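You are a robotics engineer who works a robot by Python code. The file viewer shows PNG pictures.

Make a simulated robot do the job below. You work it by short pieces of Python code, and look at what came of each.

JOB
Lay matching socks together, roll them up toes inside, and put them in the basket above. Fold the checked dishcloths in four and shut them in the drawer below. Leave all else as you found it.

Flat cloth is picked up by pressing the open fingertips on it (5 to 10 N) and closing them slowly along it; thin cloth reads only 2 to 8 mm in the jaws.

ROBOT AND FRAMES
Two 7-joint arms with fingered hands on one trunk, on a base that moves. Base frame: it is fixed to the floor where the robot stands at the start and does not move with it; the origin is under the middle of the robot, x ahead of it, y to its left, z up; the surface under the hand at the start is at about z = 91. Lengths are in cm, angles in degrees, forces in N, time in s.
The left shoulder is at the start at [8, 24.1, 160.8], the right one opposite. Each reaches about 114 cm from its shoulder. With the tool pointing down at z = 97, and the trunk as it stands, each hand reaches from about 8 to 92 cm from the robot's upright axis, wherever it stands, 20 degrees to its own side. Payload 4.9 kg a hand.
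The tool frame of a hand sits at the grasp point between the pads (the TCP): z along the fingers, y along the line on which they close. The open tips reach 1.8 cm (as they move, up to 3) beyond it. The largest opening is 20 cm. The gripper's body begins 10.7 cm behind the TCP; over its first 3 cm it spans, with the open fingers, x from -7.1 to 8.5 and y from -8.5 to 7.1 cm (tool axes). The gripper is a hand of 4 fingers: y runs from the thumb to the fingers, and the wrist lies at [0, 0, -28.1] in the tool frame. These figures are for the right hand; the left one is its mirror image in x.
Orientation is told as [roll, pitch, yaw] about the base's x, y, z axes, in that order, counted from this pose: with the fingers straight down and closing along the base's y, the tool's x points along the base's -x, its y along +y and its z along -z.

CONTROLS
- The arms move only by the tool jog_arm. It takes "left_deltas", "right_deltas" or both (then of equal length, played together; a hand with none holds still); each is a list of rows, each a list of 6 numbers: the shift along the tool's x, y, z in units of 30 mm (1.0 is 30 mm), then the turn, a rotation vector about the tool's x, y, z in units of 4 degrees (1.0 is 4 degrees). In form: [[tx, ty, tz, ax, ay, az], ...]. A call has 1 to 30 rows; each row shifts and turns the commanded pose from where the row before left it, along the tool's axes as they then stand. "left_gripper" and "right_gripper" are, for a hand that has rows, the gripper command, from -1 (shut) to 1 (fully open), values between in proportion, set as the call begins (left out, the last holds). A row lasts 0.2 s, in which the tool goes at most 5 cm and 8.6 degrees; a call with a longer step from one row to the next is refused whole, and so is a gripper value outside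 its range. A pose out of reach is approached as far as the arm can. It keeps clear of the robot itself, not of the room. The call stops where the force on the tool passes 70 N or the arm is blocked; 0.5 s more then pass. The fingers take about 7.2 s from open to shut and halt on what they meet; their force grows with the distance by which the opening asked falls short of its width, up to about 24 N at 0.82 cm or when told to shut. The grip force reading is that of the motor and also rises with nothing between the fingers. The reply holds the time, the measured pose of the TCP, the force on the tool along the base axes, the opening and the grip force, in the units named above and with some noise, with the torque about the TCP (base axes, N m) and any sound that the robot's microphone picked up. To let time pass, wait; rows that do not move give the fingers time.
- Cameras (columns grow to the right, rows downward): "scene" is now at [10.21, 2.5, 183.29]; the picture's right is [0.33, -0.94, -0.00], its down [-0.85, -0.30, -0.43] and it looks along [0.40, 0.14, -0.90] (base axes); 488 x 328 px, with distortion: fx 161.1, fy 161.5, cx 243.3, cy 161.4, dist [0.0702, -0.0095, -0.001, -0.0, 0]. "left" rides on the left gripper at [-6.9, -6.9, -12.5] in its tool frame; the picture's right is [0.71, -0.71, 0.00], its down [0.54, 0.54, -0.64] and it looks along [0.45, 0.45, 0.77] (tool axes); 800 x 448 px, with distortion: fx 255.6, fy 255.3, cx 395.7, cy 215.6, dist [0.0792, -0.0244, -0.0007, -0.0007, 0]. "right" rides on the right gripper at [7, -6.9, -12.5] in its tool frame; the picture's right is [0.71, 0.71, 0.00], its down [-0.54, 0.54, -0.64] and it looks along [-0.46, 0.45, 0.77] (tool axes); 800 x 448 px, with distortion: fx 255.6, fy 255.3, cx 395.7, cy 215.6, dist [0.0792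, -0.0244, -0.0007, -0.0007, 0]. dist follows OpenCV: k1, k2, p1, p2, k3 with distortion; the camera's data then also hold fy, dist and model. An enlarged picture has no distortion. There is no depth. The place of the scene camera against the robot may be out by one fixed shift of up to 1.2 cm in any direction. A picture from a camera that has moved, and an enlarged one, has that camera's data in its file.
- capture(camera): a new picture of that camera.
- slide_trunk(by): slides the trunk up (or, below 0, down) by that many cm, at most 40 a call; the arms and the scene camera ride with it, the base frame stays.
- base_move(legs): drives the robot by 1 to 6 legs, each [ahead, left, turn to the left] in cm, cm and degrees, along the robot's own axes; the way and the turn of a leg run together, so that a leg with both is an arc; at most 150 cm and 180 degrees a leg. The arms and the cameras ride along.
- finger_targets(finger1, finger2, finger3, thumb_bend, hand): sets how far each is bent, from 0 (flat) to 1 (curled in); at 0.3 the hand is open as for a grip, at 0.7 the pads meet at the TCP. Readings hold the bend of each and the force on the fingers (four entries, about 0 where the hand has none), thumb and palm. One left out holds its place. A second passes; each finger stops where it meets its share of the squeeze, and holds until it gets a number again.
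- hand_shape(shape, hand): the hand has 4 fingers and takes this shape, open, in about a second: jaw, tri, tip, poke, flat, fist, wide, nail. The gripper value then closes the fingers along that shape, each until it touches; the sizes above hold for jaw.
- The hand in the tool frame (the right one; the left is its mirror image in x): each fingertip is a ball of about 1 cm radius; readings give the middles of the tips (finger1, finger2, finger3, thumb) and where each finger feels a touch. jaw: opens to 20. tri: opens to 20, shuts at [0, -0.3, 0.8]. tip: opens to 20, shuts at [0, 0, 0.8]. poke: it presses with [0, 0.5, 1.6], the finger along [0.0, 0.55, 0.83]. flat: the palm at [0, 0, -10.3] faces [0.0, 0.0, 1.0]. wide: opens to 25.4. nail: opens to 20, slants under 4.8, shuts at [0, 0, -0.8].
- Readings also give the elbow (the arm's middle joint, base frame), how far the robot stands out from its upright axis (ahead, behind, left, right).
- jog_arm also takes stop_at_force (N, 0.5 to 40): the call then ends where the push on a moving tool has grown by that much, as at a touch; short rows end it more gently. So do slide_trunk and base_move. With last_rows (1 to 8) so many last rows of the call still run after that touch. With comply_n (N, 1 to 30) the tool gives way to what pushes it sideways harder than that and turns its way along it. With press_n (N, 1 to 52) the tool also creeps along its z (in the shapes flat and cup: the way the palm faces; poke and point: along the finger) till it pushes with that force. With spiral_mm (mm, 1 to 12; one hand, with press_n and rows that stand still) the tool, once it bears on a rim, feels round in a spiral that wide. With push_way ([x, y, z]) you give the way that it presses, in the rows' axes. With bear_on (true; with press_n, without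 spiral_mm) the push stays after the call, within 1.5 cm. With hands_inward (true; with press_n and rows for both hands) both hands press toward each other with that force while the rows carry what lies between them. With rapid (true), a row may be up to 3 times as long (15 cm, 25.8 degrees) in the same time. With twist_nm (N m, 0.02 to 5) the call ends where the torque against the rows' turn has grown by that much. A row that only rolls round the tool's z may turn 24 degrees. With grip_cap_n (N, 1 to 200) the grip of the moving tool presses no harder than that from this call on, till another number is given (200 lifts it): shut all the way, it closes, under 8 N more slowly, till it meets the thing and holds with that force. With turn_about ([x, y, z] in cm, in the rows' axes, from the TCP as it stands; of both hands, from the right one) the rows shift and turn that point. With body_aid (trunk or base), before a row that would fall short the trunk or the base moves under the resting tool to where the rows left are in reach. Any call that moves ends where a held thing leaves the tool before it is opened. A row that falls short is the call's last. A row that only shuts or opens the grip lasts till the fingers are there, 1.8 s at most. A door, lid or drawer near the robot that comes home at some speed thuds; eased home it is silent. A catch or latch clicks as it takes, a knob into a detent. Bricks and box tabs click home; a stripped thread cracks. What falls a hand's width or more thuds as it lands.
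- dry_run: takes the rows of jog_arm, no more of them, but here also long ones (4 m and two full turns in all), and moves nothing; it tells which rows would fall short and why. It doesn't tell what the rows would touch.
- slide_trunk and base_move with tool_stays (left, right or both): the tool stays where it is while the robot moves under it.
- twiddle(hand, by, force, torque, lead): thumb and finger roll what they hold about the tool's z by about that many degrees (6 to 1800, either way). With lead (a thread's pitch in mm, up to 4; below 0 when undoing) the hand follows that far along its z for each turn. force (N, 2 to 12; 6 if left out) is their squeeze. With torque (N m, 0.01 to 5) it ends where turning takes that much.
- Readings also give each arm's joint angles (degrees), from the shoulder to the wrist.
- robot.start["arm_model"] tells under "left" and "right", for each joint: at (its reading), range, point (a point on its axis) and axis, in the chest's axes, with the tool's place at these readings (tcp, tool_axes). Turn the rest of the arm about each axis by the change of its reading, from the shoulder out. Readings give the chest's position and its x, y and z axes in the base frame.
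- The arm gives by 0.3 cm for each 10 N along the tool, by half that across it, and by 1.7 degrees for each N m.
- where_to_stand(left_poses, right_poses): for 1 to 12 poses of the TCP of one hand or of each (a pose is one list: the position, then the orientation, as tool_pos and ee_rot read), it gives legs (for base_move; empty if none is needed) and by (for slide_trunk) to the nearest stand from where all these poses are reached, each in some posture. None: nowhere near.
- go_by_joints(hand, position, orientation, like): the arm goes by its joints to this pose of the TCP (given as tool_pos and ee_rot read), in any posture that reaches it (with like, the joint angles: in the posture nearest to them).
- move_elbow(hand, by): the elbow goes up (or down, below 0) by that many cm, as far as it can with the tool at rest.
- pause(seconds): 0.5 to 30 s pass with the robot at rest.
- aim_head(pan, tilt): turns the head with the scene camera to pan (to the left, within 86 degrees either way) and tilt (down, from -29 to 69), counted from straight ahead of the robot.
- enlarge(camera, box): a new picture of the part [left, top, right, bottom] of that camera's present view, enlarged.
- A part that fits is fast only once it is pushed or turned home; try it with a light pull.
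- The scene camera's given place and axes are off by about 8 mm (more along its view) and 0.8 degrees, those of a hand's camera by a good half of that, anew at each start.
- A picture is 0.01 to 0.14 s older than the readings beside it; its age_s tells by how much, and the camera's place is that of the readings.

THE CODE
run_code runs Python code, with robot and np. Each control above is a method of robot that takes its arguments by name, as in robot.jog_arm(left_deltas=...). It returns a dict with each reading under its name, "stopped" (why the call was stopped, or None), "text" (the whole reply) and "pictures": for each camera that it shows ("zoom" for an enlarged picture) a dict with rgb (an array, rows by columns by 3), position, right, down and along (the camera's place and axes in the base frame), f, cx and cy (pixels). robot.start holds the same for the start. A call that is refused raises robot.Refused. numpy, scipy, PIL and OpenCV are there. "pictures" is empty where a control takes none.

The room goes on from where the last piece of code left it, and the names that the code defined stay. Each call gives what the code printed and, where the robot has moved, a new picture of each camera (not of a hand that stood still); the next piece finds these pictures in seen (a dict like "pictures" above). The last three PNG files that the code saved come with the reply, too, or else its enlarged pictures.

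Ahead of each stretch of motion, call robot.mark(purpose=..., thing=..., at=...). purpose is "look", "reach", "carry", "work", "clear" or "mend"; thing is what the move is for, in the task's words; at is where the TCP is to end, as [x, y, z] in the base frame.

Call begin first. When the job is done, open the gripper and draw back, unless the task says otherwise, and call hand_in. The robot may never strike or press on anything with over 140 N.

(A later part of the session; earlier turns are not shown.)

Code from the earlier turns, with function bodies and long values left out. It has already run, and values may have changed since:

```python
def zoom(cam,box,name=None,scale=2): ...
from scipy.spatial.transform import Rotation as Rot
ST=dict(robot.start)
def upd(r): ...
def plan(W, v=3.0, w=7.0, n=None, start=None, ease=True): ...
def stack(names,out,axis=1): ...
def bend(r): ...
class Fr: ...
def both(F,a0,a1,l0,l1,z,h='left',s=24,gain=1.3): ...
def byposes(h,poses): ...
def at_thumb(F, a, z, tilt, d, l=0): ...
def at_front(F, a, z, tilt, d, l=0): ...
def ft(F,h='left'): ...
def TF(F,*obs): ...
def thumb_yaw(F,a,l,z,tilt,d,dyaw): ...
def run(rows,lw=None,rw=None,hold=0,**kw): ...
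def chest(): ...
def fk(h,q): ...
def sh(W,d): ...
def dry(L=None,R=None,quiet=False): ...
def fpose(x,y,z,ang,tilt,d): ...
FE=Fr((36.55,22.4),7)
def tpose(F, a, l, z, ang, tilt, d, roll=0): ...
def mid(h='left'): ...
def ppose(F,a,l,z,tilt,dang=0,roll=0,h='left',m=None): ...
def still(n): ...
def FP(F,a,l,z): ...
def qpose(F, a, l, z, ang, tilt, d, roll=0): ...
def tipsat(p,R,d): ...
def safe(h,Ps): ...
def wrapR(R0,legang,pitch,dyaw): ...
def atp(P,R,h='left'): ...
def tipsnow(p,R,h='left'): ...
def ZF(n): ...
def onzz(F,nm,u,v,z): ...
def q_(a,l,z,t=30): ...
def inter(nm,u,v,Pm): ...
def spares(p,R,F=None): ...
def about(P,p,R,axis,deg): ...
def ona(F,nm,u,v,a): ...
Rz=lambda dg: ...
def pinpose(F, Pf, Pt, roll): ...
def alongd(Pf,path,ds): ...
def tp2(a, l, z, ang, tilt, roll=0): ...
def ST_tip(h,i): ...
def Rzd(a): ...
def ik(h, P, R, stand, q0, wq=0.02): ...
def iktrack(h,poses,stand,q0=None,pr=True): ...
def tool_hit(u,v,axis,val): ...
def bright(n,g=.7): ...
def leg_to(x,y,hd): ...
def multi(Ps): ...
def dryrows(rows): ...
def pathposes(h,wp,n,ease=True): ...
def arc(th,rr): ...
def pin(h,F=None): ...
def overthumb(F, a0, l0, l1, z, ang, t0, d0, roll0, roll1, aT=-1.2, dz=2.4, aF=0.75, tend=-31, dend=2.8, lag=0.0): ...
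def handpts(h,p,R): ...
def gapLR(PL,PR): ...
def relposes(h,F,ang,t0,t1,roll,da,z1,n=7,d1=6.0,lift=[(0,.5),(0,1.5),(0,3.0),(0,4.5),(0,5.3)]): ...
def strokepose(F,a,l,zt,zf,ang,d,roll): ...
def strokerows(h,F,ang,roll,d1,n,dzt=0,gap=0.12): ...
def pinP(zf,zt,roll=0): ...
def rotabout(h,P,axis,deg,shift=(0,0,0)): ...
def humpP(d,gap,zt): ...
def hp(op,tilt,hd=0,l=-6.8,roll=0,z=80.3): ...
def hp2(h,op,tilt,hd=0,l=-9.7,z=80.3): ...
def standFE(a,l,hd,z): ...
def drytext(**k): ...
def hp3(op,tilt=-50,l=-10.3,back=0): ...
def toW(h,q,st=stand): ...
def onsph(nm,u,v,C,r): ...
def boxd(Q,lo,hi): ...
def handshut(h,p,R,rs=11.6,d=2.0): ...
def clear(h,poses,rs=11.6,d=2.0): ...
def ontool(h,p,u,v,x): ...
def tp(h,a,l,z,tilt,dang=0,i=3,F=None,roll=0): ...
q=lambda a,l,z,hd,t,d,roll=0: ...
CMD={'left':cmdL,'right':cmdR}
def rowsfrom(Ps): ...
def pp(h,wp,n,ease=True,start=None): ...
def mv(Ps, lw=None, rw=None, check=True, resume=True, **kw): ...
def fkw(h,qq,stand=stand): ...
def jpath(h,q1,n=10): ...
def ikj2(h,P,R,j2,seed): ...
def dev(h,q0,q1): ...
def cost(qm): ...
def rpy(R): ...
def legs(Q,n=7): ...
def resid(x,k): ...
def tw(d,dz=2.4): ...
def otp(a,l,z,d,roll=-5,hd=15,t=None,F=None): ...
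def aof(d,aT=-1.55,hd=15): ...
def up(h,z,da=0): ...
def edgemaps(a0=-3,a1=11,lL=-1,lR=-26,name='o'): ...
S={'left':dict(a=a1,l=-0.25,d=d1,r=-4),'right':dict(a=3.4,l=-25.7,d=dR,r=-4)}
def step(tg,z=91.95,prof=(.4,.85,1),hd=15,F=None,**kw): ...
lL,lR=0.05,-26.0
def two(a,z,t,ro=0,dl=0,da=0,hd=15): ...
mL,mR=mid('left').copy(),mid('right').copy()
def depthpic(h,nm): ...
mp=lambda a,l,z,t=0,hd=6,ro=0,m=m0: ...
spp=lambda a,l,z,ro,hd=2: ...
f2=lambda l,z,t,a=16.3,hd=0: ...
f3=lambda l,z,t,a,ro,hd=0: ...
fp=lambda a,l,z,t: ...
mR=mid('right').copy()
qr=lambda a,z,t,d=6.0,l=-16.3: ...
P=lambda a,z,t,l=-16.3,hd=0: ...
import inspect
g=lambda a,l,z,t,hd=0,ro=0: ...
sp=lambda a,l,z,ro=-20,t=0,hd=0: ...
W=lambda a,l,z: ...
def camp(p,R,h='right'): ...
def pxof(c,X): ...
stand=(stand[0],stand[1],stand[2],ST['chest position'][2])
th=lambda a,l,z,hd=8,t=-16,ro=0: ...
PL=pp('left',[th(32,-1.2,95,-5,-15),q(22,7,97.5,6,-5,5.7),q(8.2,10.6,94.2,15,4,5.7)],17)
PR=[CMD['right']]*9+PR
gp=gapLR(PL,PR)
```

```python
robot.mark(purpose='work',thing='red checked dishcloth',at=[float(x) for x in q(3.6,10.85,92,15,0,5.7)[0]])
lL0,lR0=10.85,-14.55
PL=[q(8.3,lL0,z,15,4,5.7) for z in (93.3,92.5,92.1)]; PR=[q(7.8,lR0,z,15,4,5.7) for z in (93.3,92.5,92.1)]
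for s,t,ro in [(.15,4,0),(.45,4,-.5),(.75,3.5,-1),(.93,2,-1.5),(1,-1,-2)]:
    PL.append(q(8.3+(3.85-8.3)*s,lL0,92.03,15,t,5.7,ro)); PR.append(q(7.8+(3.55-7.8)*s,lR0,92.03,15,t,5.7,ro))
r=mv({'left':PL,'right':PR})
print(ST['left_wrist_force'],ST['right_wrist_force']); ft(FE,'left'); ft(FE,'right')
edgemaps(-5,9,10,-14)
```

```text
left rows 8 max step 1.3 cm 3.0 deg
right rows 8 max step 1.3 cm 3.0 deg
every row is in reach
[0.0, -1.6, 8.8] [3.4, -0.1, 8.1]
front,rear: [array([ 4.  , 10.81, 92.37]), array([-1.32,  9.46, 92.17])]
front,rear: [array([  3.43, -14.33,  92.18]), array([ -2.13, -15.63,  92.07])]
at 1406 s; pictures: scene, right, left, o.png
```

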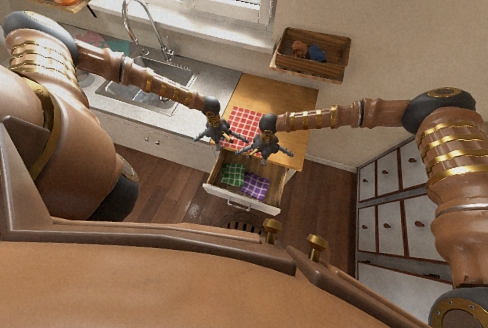

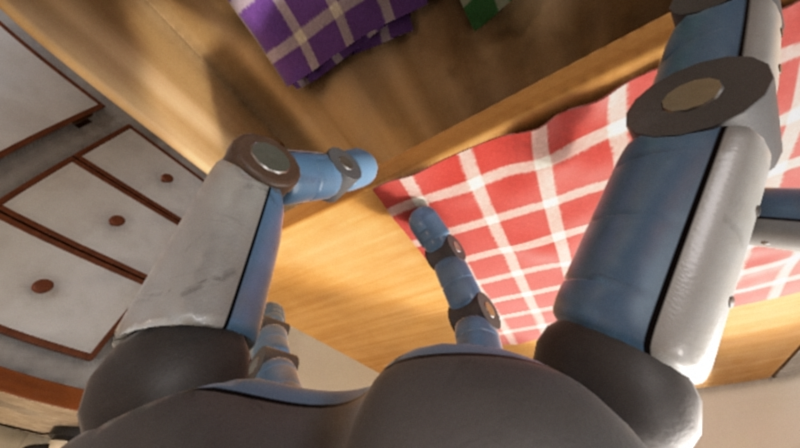

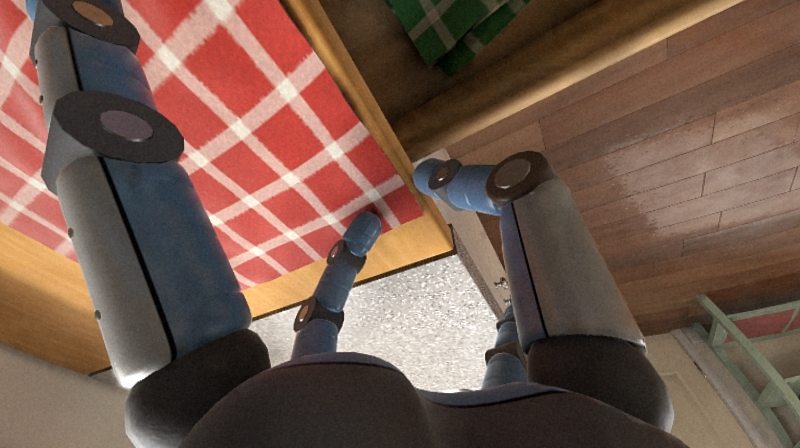

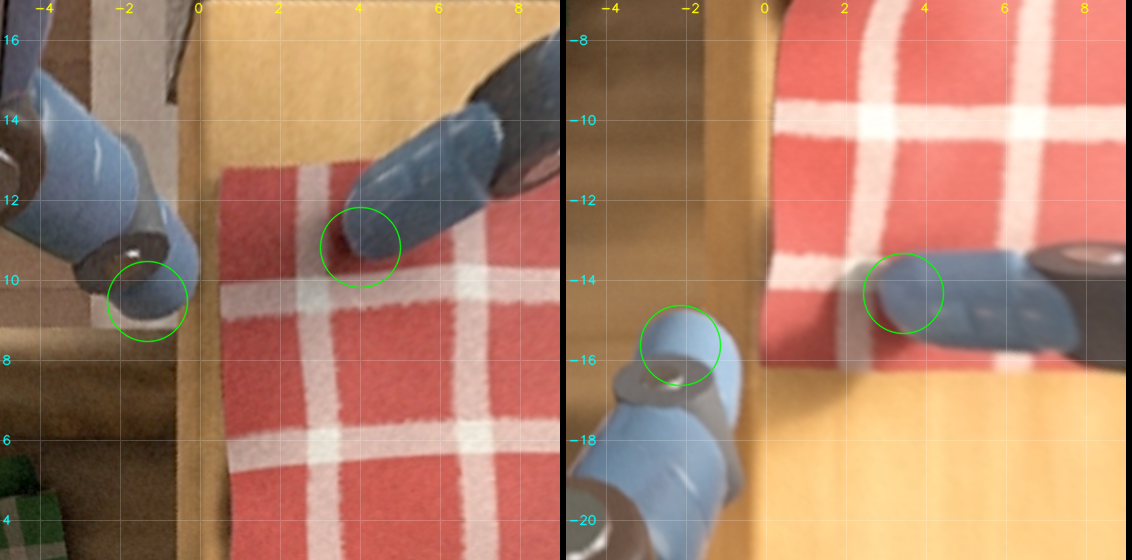

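```python
PL=[];PR=[]
for s,t,ro in [(.5,-4,-2.3),(1,-10,-2.8),(1,-16,-3.3),(1,-21,-3.7),(1,-24.9,-4)]:
    PL.append(q(3.85+(3.45-3.85)*s,lL0,92.0,15,t,5.7,ro)); PR.append(q(3.55+(3.42-3.55)*s,lR0,92.0,15,t,5.7,ro))
r=mv({'left':PL,'right':PR})
print(ST['left_wrist_force'],ST['right_wrist_force'],ST['left_finger forces'],ST['right_finger forces'],ST['left_joint angles'],ST['right_joint angles']); ft(FE,'left'); ft(FE,'right')
edgemaps(-5,9,10,-14)
```

```text
left rows 5 max step 0.4 cm 6.0 deg
right rows 5 max step 0.3 cm 6.0 deg
every row is in reach
[0.3, -4.2, 8.0] [0.9, -2.1, 7.3] [0.0, 1.6, 0.0, 0.1, 0.0, 0.1] [0.0, 0.3, 0.0, 0.0, 0.1, 0.0] [66.8, 76.7, -137.5, 126.4, 18.0, -63.4, 105.4] [14.2, 75.1, -127.9, 114.4, 32.3, -73.5, 105.9]
front,rear: [array([ 3.6 , 10.84, 92.23]), array([-1.29,  9.33, 89.85])]
front,rear: [array([  3.2 , -14.17,  92.27]), array([ -1.83, -15.66,  89.7 ])]
at 1407 s; pictures: scene, right, left, o.png
```

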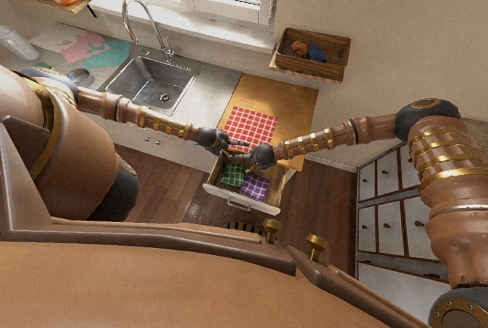

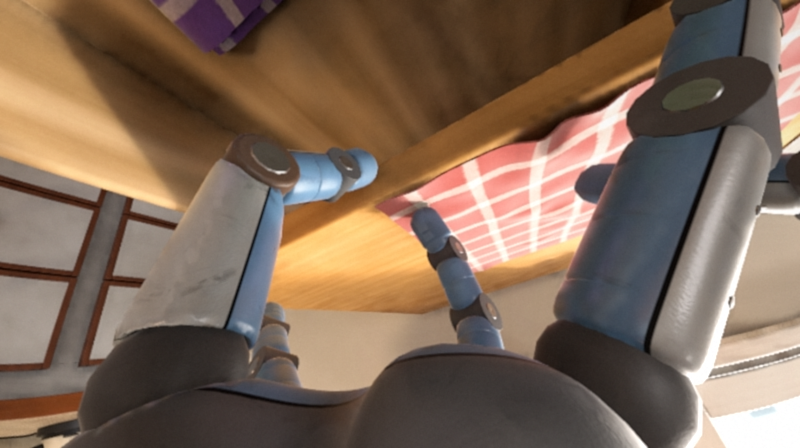

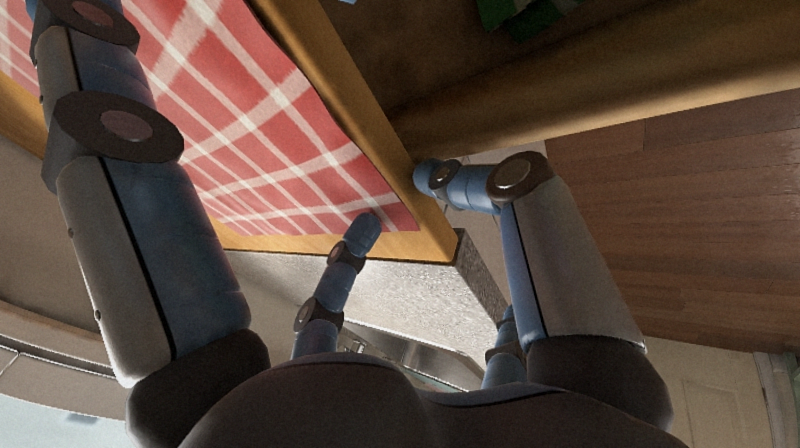

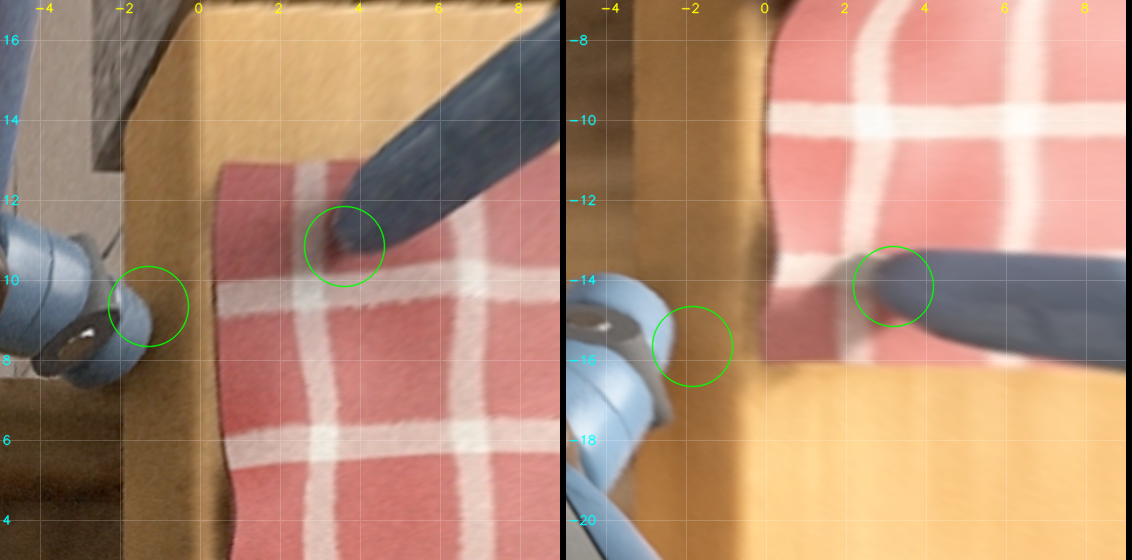

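```python
S['left']=dict(a=3.45,l=lL0,d=5.7,r=-4); S['right']=dict(a=3.42,l=lR0,d=5.7,r=-4)
r=step({'left':(2.15,lL0-.25,4.6,-5.5),'right':(2.18,lR0-.1,4.6,-5.5)})
edgemaps(-5,9,10,-14)
zoom('left',[320,130,480,260],'a',1); zoom('right',[320,130,480,260],'b',1); stack(['a','b'],'c')
```

```text
left rows 3 max step 0.4 cm 3.2 deg
right rows 3 max step 0.3 cm 3.2 deg
left [-1.1, -1.7, 10.3] g 4.7 0.92 -1.3 [0.1, 7.1, 0.1, 0.0, 1.9, 0.0] front,rear: [array([ 0.71, 10.17, 92.22]), array([-0.99,  9.69, 90.86])]
right [1.6, -2.1, 6.9] g 5.0 1.29 -1.6 [0.0, 3.9, 0.0, 0.0, 0.1, 0.1] front,rear: [array([  0.82, -14.68,  92.25]), array([ -1.38, -15.33,  90.47])]
at 1409 s; pictures: scene, right, left, o.png, c.png
```

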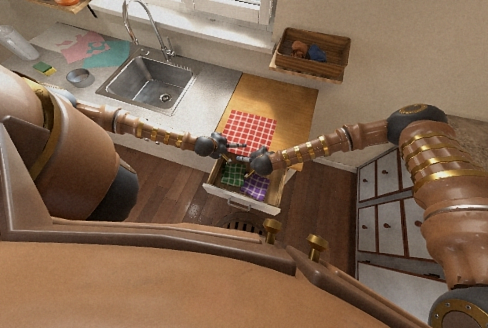

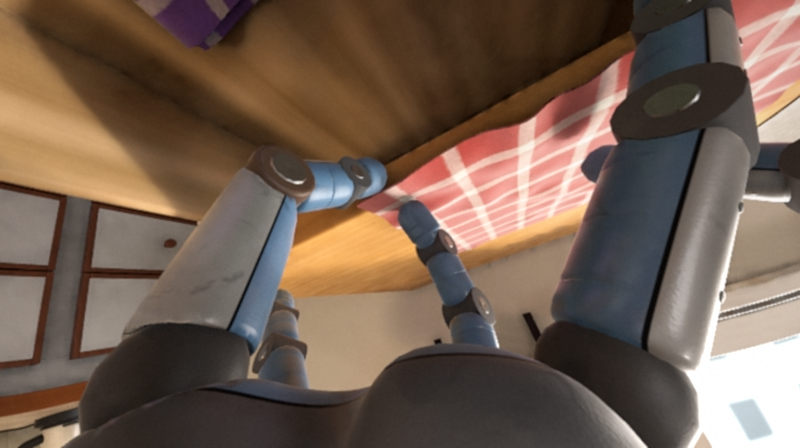

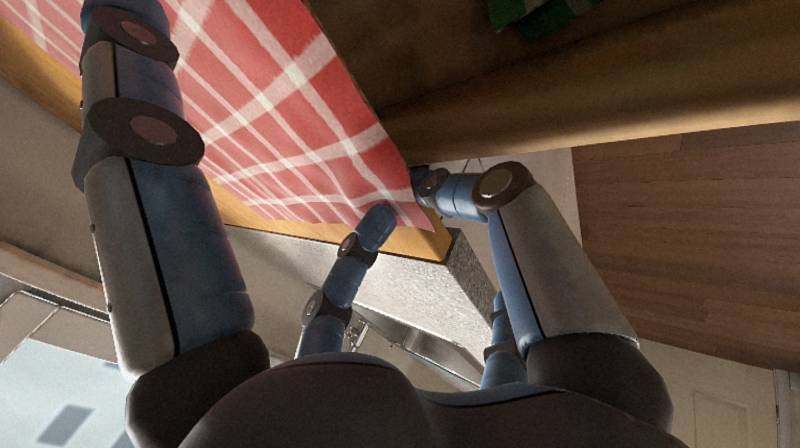

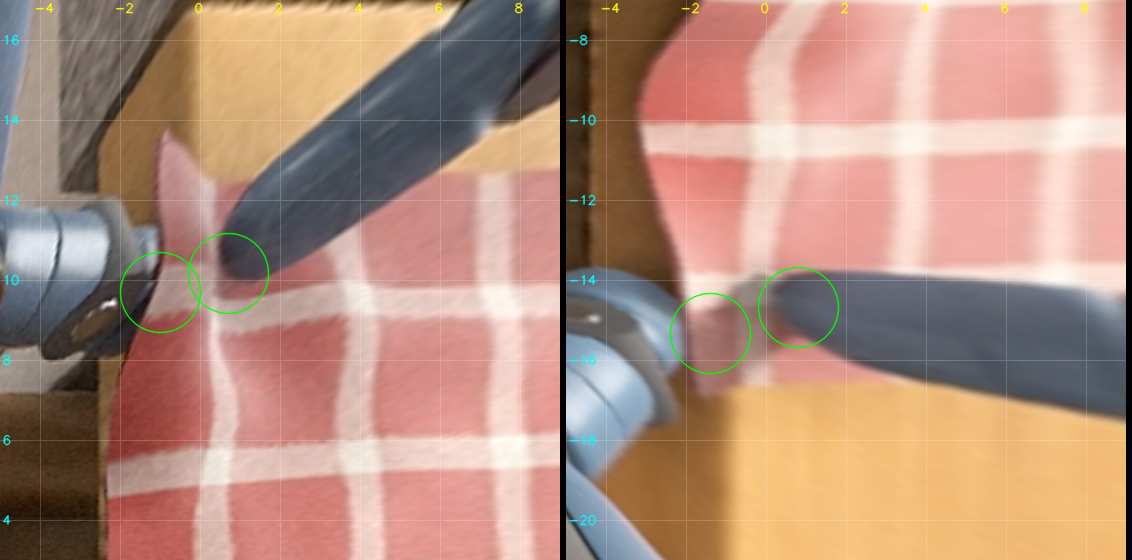

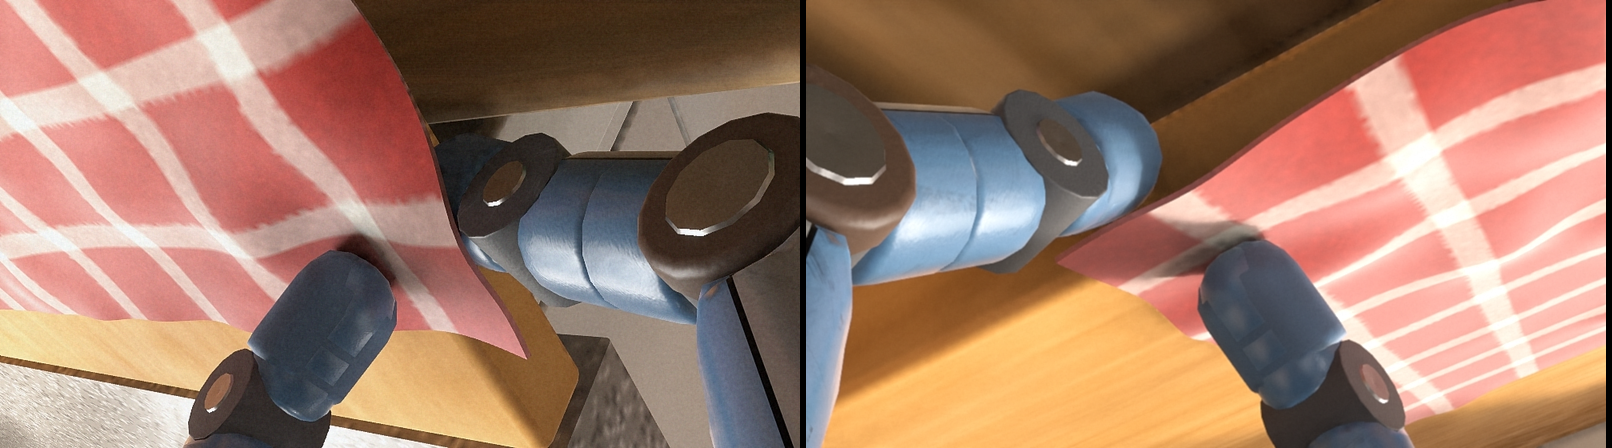

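```python
pR,RR=CMD['right']; pL,RL=CMD['left']
mRw=pR+RR@np.array([0,-.15,.8])
def rr(da,dz,dt):
    Q=Rot.from_rotvec(Fr((0,0),22).v*np.radians(dt)).as_matrix(); return (mRw+Q@(pR-mRw)+FE.u*da+[0,0,dz],Q@RR)
PR=[rr(-.15,.05,-3),rr(-.35,.12,-5),rr(-.45,.2,-5),rr(-.5,.25,-4),rr(-.5,.3,-3)]
PL=[(pL+FE.u*da+[0,0,dz],RL) for da,dz in [(-.05,0),(-.1,.05),(-.15,.1),(-.2,.2),(-.2,.25)]]
r=mv({'left':PL,'right':PR},lw=0,rw=0,grip_cap_n=20,check=False)
for h in ('left','right'): print(h,ST[h+'_wrist_force'],'g',ST[h+'_grip_force'],ST[h+'_fingertips'][1],ST[h+'_fingertips'][3],ST[h+'_finger forces'],end=' '); ft(FE,h)
zoom('left',[320,130,480,260],'a',1); zoom('right',[320,130,480,260],'b',1); stack(['a','b'],'c')
```

```text
left rows 5 max step 0.1 cm 0.0 deg
right rows 5 max step 0.2 cm 3.0 deg
STOPPED: stopped in row 1 (right hand): the held thing left the tool; the commanded pose is now the measured one
left [0.7, -0.6, 7.8] g 4.8 [-0.09, 1.66, 0.49] [-0.02, -1.58, 0.62] [0.0, 4.8, 0.0, 0.0, 0.0, 0.0] front,rear: [array([ 1.31, 10.33, 92.28]), array([-1.27,  9.55, 90.47])]
right [3.1, -0.6, 2.0] g 4.9 [-0.02, 1.45, 0.51] [-0.05, -1.54, 0.58] [0.1, 0.4, 0.1, 0.0, 0.1, 0.0] front,rear: [array([  0.73, -14.98,  92.13]), array([ -1.56, -15.8 ,  90.39])]
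at 1412 s; pictures: scene, right, left, c.png
```

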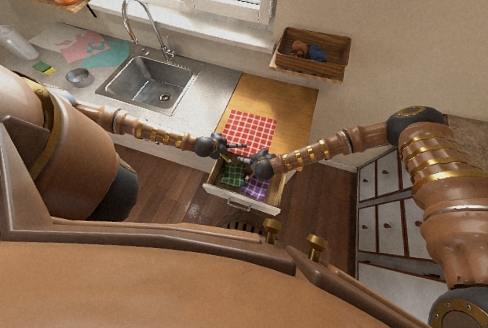

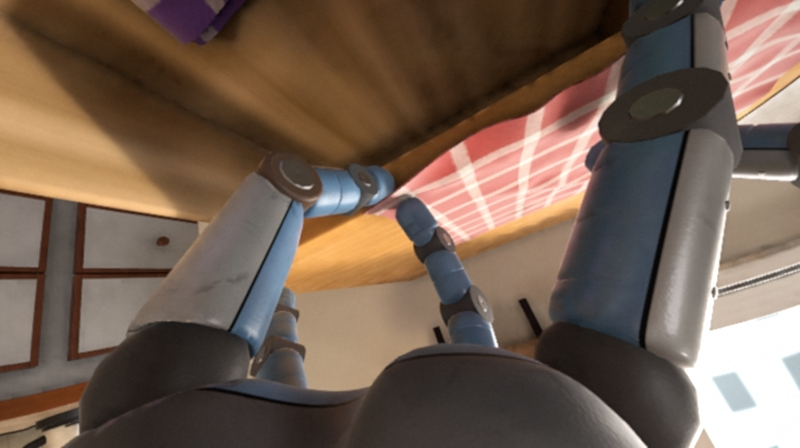

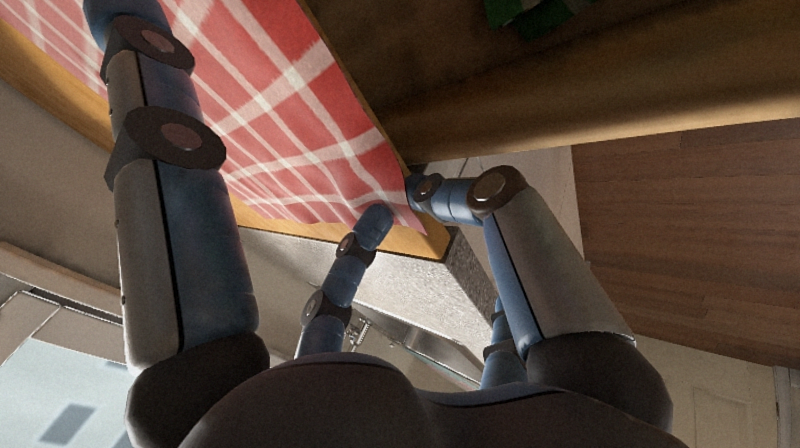

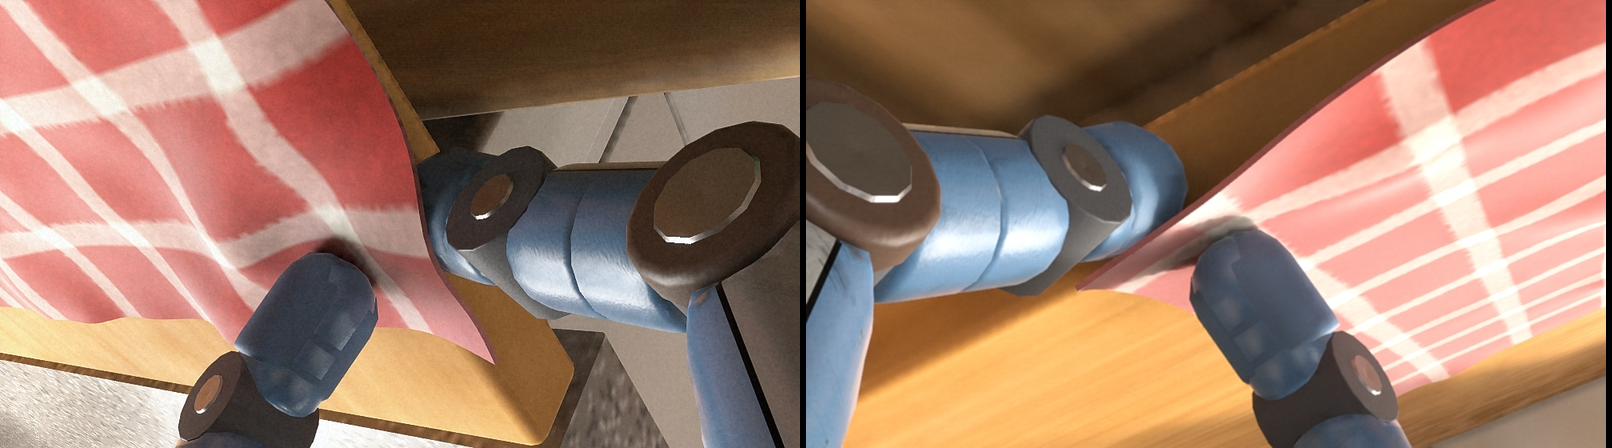

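```python
pR,RR=CMD['right']; pL,RL=CMD['left']
PL=[(pL+FE.u*da+[0,0,dz],RL) for da,dz in [(-.1,.05),(-.2,.1),(-.25,.15),(-.25,.2)]]
PR=[(pR+FE.u*da+[0,0,dz],RR) for da,dz in [(-.1,.05),(-.2,.12),(-.3,.2),(-.3,.25)]]
r=mv({'left':PL,'right':PR},lw=0,rw=0,grip_cap_n=20,check=False)
for h in ('left','right'): print(h,ST[h+'_wrist_force'],'g',ST[h+'_grip_force'],ST[h+'_fingertips'],ST[h+'_finger forces'],end=' '); ft(FE,h)
zoom('left',[320,130,480,260],'a',1); zoom('right',[320,130,480,260],'b',1); stack(['a','b'],'c')
```

```text
left rows 4 max step 0.1 cm 0.0 deg
right rows 4 max step 0.1 cm 0.0 deg
left [1.1, -1.2, 3.1] g 4.6 [[-13.56, 0.04, -0.46], [-0.19, 1.58, 0.69], [13.73, 0.03, -0.51], [-0.02, -1.58, 0.62]] [0.1, 1.6, 0.0, 0.0, 0.1, 0.0] front,rear: [array([ 1.14, 10.25, 92.1 ]), array([-1.51,  9.58, 90.51])]
right [2.4, -0.9, 2.9] g 10.1 [[13.55, 0.03, -0.57], [0.07, 1.05, 0.43], [-13.64, 0.03, -0.53], [0.04, -1.23, 0.48]] [0.0, 0.1, 0.1, 0.1, 0.0, 0.0] front,rear: [array([  0.07, -15.02,  92.14]), array([ -1.67, -15.65,  90.82])]
at 1414 s; pictures: scene, right, c.png
```

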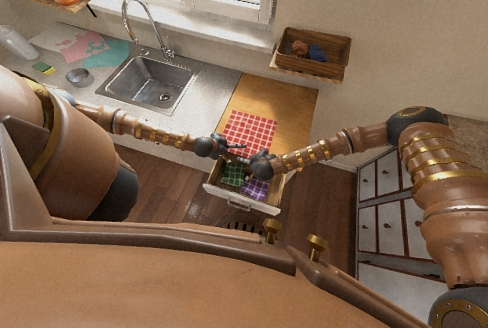

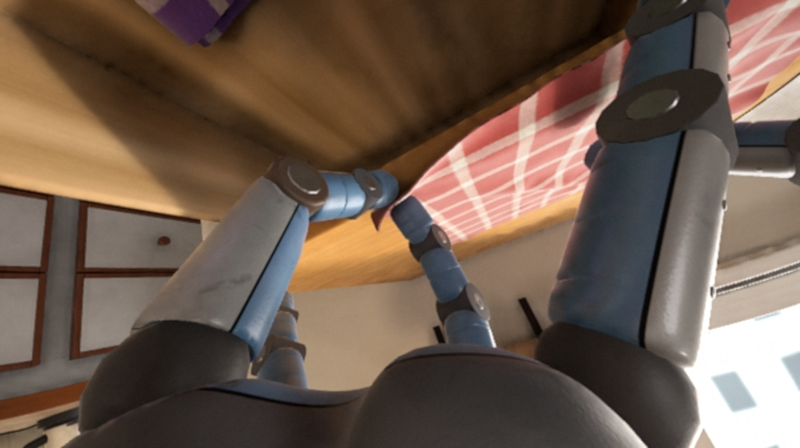

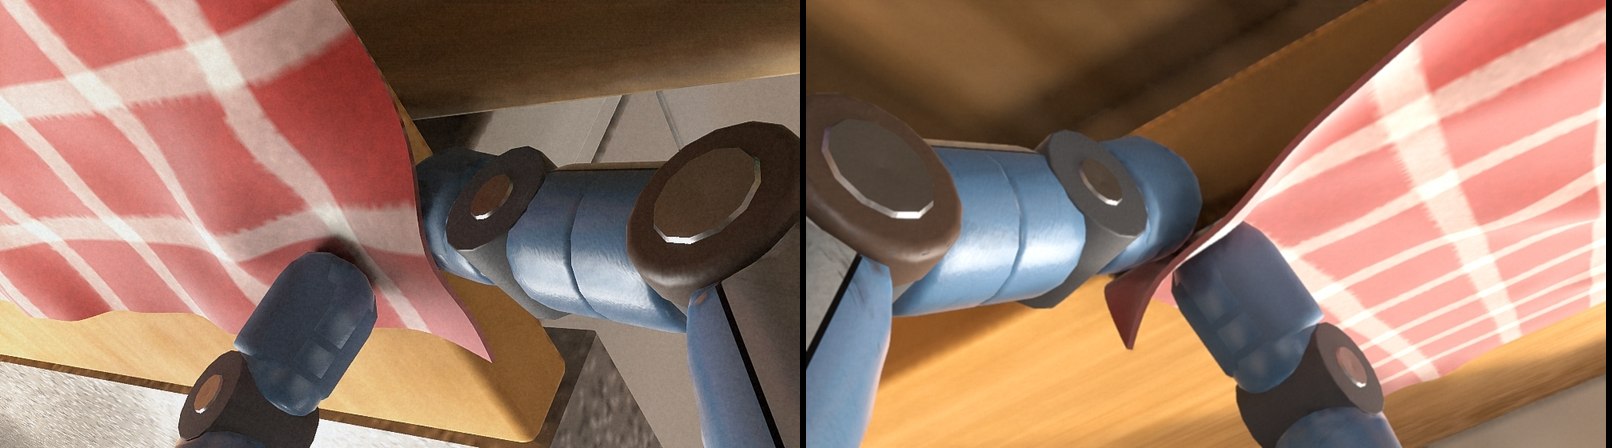

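```python
pR,RR=CMD['right']; pL,RL=CMD['left']
PL=[(pL+FE.u*da+[0,0,dz],RL) for da,dz in [(-.1,.05),(-.2,.12),(-.25,.15),(-.25,.15)]]
r=mv({'left':PL},lw=0,grip_cap_n=20,check=False)
for h in ('left','right'): print(h,ST[h+'_wrist_force'],'g',ST[h+'_grip_force'],ST[h+'_fingertips'],ST[h+'_finger forces'],end=' '); ft(FE,h)
print(r['text'][:600])
zoom('left',[320,130,480,260],'a',1); zoom('right',[320,130,480,260],'b',1); stack(['a','b'],'c')
```

```text
left rows 4 max step 0.1 cm 0.0 deg
left [0.7, -2.1, 2.0] g 5.2 [[-13.56, 0.04, -0.46], [0.04, 1.51, 0.5], [13.73, 0.03, -0.51], [-0.02, -1.58, 0.62]] [0.0, 0.4, 0.0, 0.0, 0.0, 0.0] front,rear: [array([ 0.66, 10.46, 92.25]), array([-1.77,  9.59, 90.56])]
right [4.8, 0.2, 5.0] g 20.4 [[11.74, -0.03, 0.48], [0.04, 0.92, 0.35], [-11.76, 0.02, 0.5], [-0.03, -1.02, 0.56]] [0.0, 0.0, 0.0, 0.1, 0.1, 0.1] front,rear: [array([  0.05, -15.  ,  92.28]), array([ -1.33, -15.56,  91.02])]
clock: 1415.2
left_tool_pos: [34.52, 32.22, 91.9]
left_ee_rot: [31.3, -5.5, -68.2]
left_wrist_force: [0.7, -2.1, 2.0]
left_moment: [0.54, 0.24, -0.1]
left_width: 2.13
left_grip_force: 5.2
left_shape: tip
left_bend: [0.1, 0.7, 0.11, 0.66]
left_finger forces: [0.0, 0.4, 0.0, 0.0, 0.0, 0.0]
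left_fingertips: [[-13.56, 0.04, -0.46], [0.04, 1.51, 0.5], [13.73, 0.03, -0.51], [-0.02, -1.58, 0.62]]
left_touch: [-, [0.57, 1.18, 1.55], -, -]
left_joint angles: [70.8, 73.9, -141.3, 129.5, 6.2, -66.8, 108.4]
left_elbow: [5.2, 62.3, 135.5]
right_tool_pos: [37.56, 7.11, 92.05]
right_ee_rot: [34.7, -5.5, -68.
at 1416 s; pictures: scene, c.png
```

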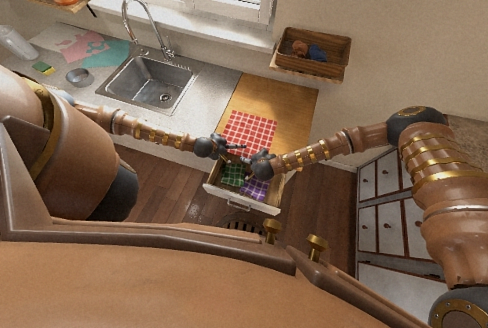

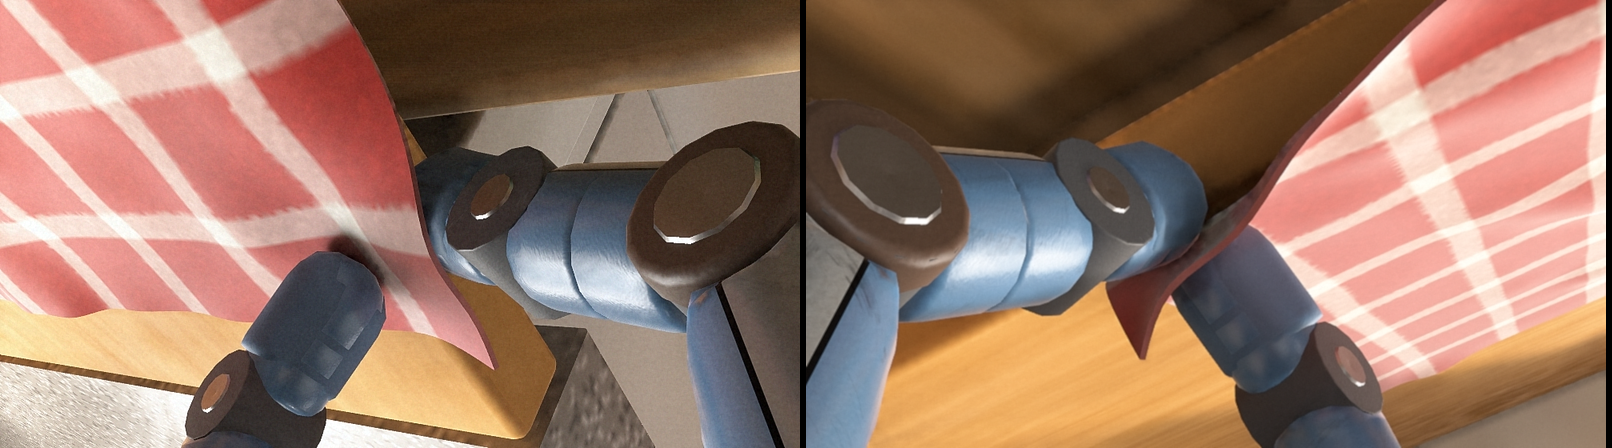

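```python
pL,RL=CMD['left']
PL=[(pL+FE.u*da+[0,0,dz],RL) for da,dz in [(-.03,.1),(-.05,.2),(-.05,.27),(-.05,.27),(-.05,.27),(-.05,.27)]]
r=mv({'left':PL},check=False)
for h in ('left',): print(h,ST[h+'_wrist_force'],'g',ST[h+'_grip_force'],ST[h+'_fingertips'],ST[h+'_bend'],ST[h+'_finger forces'],end=' '); ft(FE,h)
zoom('left',[320,130,480,260],'a',1)
```

```text
left rows 6 max step 0.1 cm 0.0 deg
STOPPED: stopped in row 4 (left hand): the held thing left the tool; the commanded pose is now the measured one
left [0.3, -0.4, 5.8] g 5.2 [[-14.01, 0.02, -0.81], [-0.01, 1.1, 0.86], [13.83, -0.04, -0.55], [-0.01, -0.88, 1.06]] [0.0, 0.69, 0.02, 0.7] [0.0, 0.5, 0.1, 0.0, 1.2, 0.1] front,rear: [array([ 0.48, 10.3 , 92.21]), array([-1.03,  9.78, 91.01])]
at 1421 s; pictures: scene, left, a.png
```

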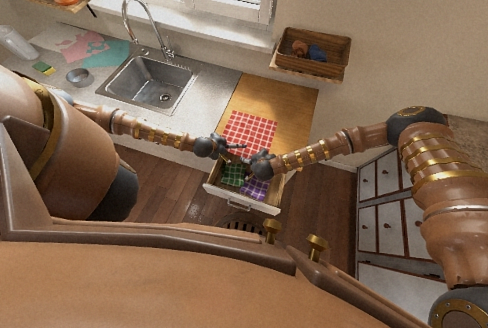

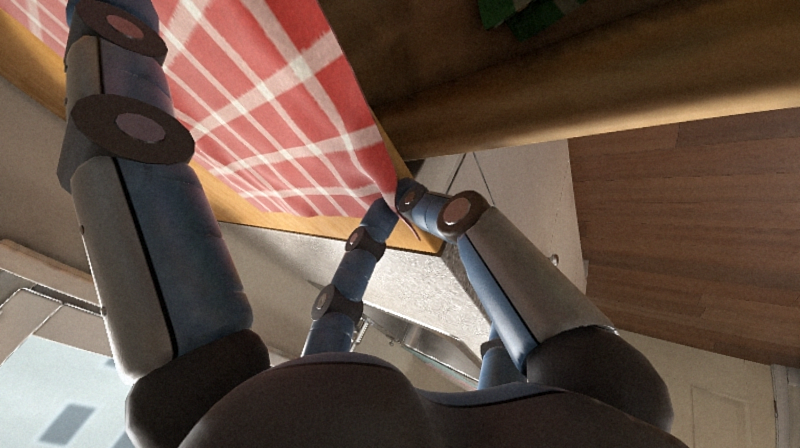

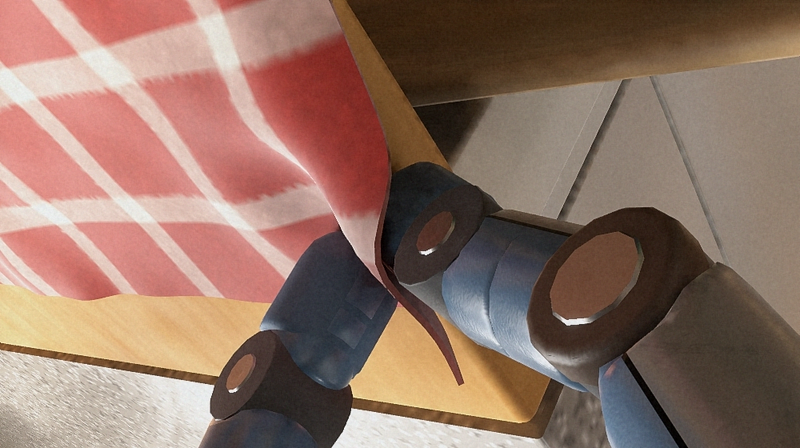

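```python
Ps={h:[(CMD[h][0]+FE.u*da+[0,0,dz],CMD[h][1]) for da,dz in [(-.1,.1),(-.2,.25),(-.25,.35),(-.25,.35),(-.25,.35)]] for h in ('left','right')}
r=mv(Ps,lw=0,grip_cap_n=20,check=False)
for h in ('left','right'): print(h,ST[h+'_wrist_force'],'g',ST[h+'_grip_force'],ST[h+'_fingertips'],ST[h+'_bend'],ST[h+'_finger forces'],end=' '); ft(FE,h)
depthpic('left','a'); depthpic('right','b')
```

```text
left rows 5 max step 0.2 cm 0.0 deg
right rows 5 max step 0.2 cm 0.0 deg
left [1.3, -0.9, -0.4] g 10.0 [[-12.01, 0.0, 0.46], [0.24, 0.97, 0.89], [12.5, -0.01, 0.33], [0.03, -0.67, 0.87]] [0.23, 0.69, 0.18, 0.7] [0.0, 0.0, 0.0, 0.0, 0.0, 0.1] front,rear: [array([ 0.05, 10.55, 92.29]), array([-1.24,  9.9 , 91.48])]
right [2.2, -1.3, 0.0] g 20.2 [[11.58, -0.04, 0.61], [-0.13, 0.89, 0.31], [-11.51, 0.02, 0.57], [-0.04, -0.97, 0.48]] [0.26, 0.72, 0.26, 0.68] [0.0, 0.0, 0.1, 0.0, 0.1, 0.0] front,rear: [array([ -0.37, -15.23,  92.63]), array([ -1.75, -15.62,  91.43])]
at 1428 s; pictures: scene, right, a.png, b.png
```

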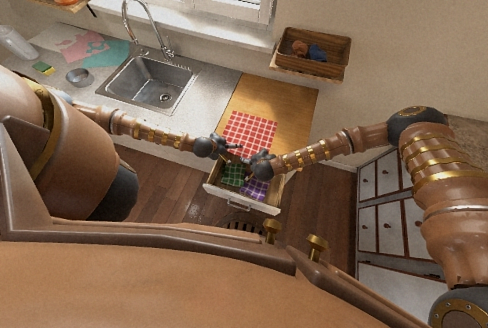

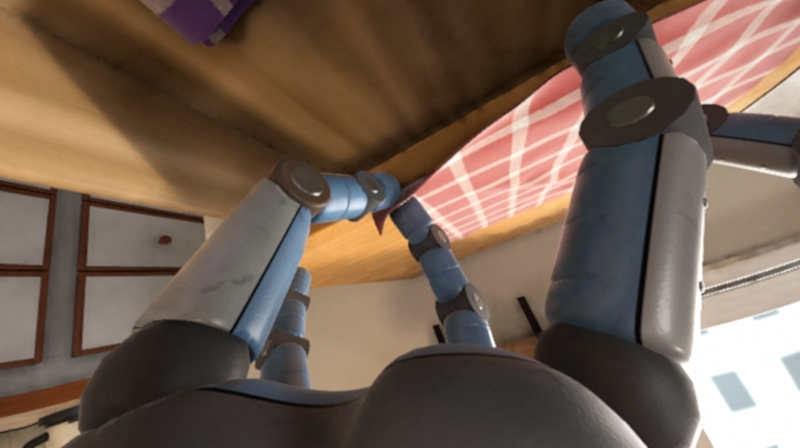

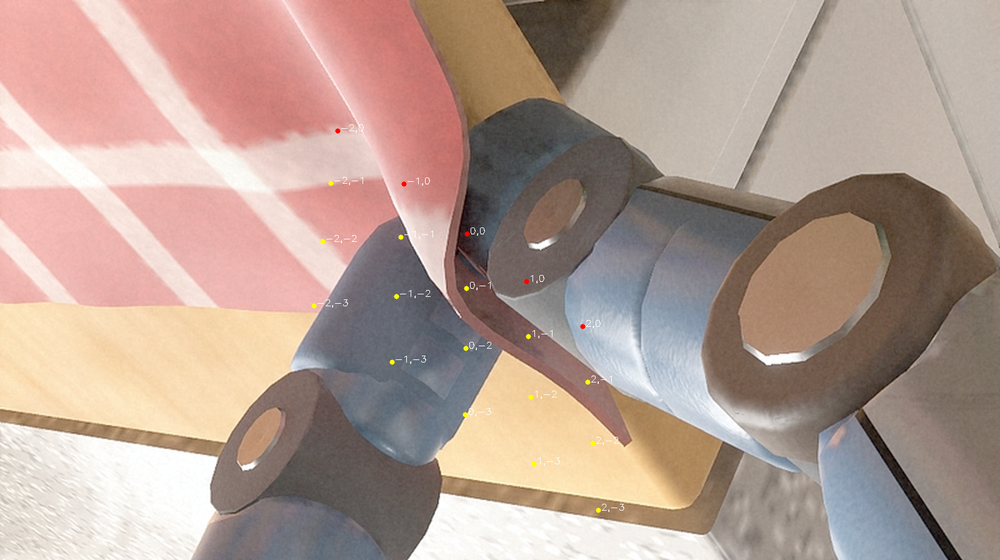

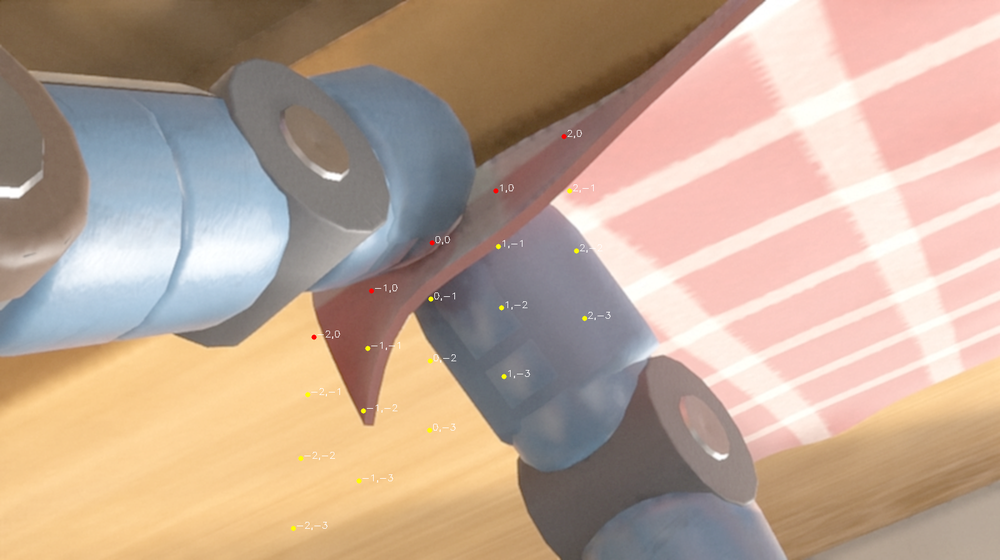

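```python
r=upd(robot.pause(seconds=0.6)); print(ST['left_grip_force'],ST['right_grip_force'])
mL=mid('left'); mR=mid('right')
cl=FE.of(CMD['left'][0]+CMD['left'][1]@mL); cr=FE.of(CMD['right'][0]+CMD['right'][1]@mR); print(cl,cr,FE.of(pin('left')),FE.of(pin('right')))
lL,lR=float(cl[1]),float(cr[1])
Wp=[two(-0.8,94.5,-30,-4),two(-1,99,-22,-2),two(0.5,103.5,-10),two(2.5,105.2,-2)]
plan({'left':[w[0] for w in Wp],'right':[w[1] for w in Wp]},n=14,start=dict(CMD))
Ps={h:list(zip(plan.poses[h][0][1:],plan.poses[h][1][1:])) for h in ('left','right')}
print(gapLR(Ps['left'],Ps['right']))
if ST['left_grip_force']>14:
    robot.mark(purpose='work',thing='red checked dishcloth',at=[float(x) for x in two(21,93.5,21)[1][0]])
    r=mv(Ps)
    for h in ('left','right'): print(h,'g',ST[h+'_grip_force'],ST[h+'_joint angles'],end=' '); ft(FE,h)
    both(FE,-4,40,-24,20,91.3,'left',17,1.3)
```

```text
9.0 20.4
[-0.63 10.1  91.97] [ -0.98 -15.39  91.98] [-38.39  -7.62  91.86] [-41.93 -32.94  92.02]
[4.5, 4.3, 4.0, 3.9, 3.8, 3.8, 3.8, 3.8, 3.8, 3.8, 3.8, 3.8, 3.9, 3.9]
at 1430 s; pictures: scene
```

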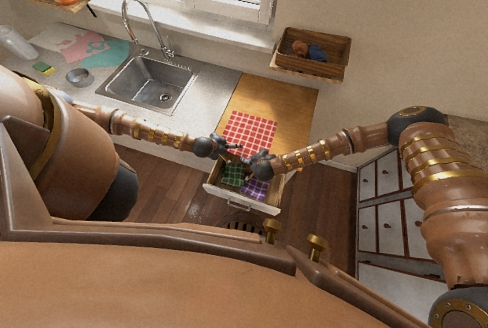

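```python
print(ST['left_fingertips'],ST['left_bend'],ST['left_width'],ST['right_width'])
robot.mark(purpose='work',thing='red checked dishcloth',at=[float(x) for x in two(21,93.5,21)[1][0]])
r=mv(Ps)
for h in ('left','right'): print(h,'g',ST[h+'_grip_force'],ST[h+'_joint angles'],ST[h+'_fingertips'],end=' '); ft(FE,h)
both(FE,-4,40,-24,20,91.3,'left',17,1.3)
```

```text
[[-11.49, -0.02, 0.56], [0.16, 0.88, 0.84], [12.6, -0.04, 0.23], [0.03, -0.67, 0.87]] [0.26, 0.7, 0.18, 0.7] 0.0 1.48
left rows 14 max step 1.4 cm 3.3 deg
right rows 14 max step 1.4 cm 3.3 deg
every row is in reach
left g 9.1 [60.7, 95.1, -118.0, 125.0, 75.2, -64.2, 82.4] [[-11.49, -0.02, 0.56], [0.31, 0.91, 0.87], [12.6, -0.04, 0.23], [0.05, -0.79, 0.94]] front,rear: [array([  3.2 ,  10.57, 105.1 ]), array([  1.63,   9.88, 104.98])]
right g 20.2 [19.4, 87.0, -110.4, 112.2, 76.7, -72.0, 80.0] [[11.58, -0.04, 0.61], [0.02, 0.95, 0.28], [-11.51, 0.02, 0.57], [0.02, -1.0, 0.48]] front,rear: [array([  3.35, -15.02, 105.42]), array([  1.47, -15.53, 105.16])]
at 1434 s; pictures: scene, right, left, o.png
```

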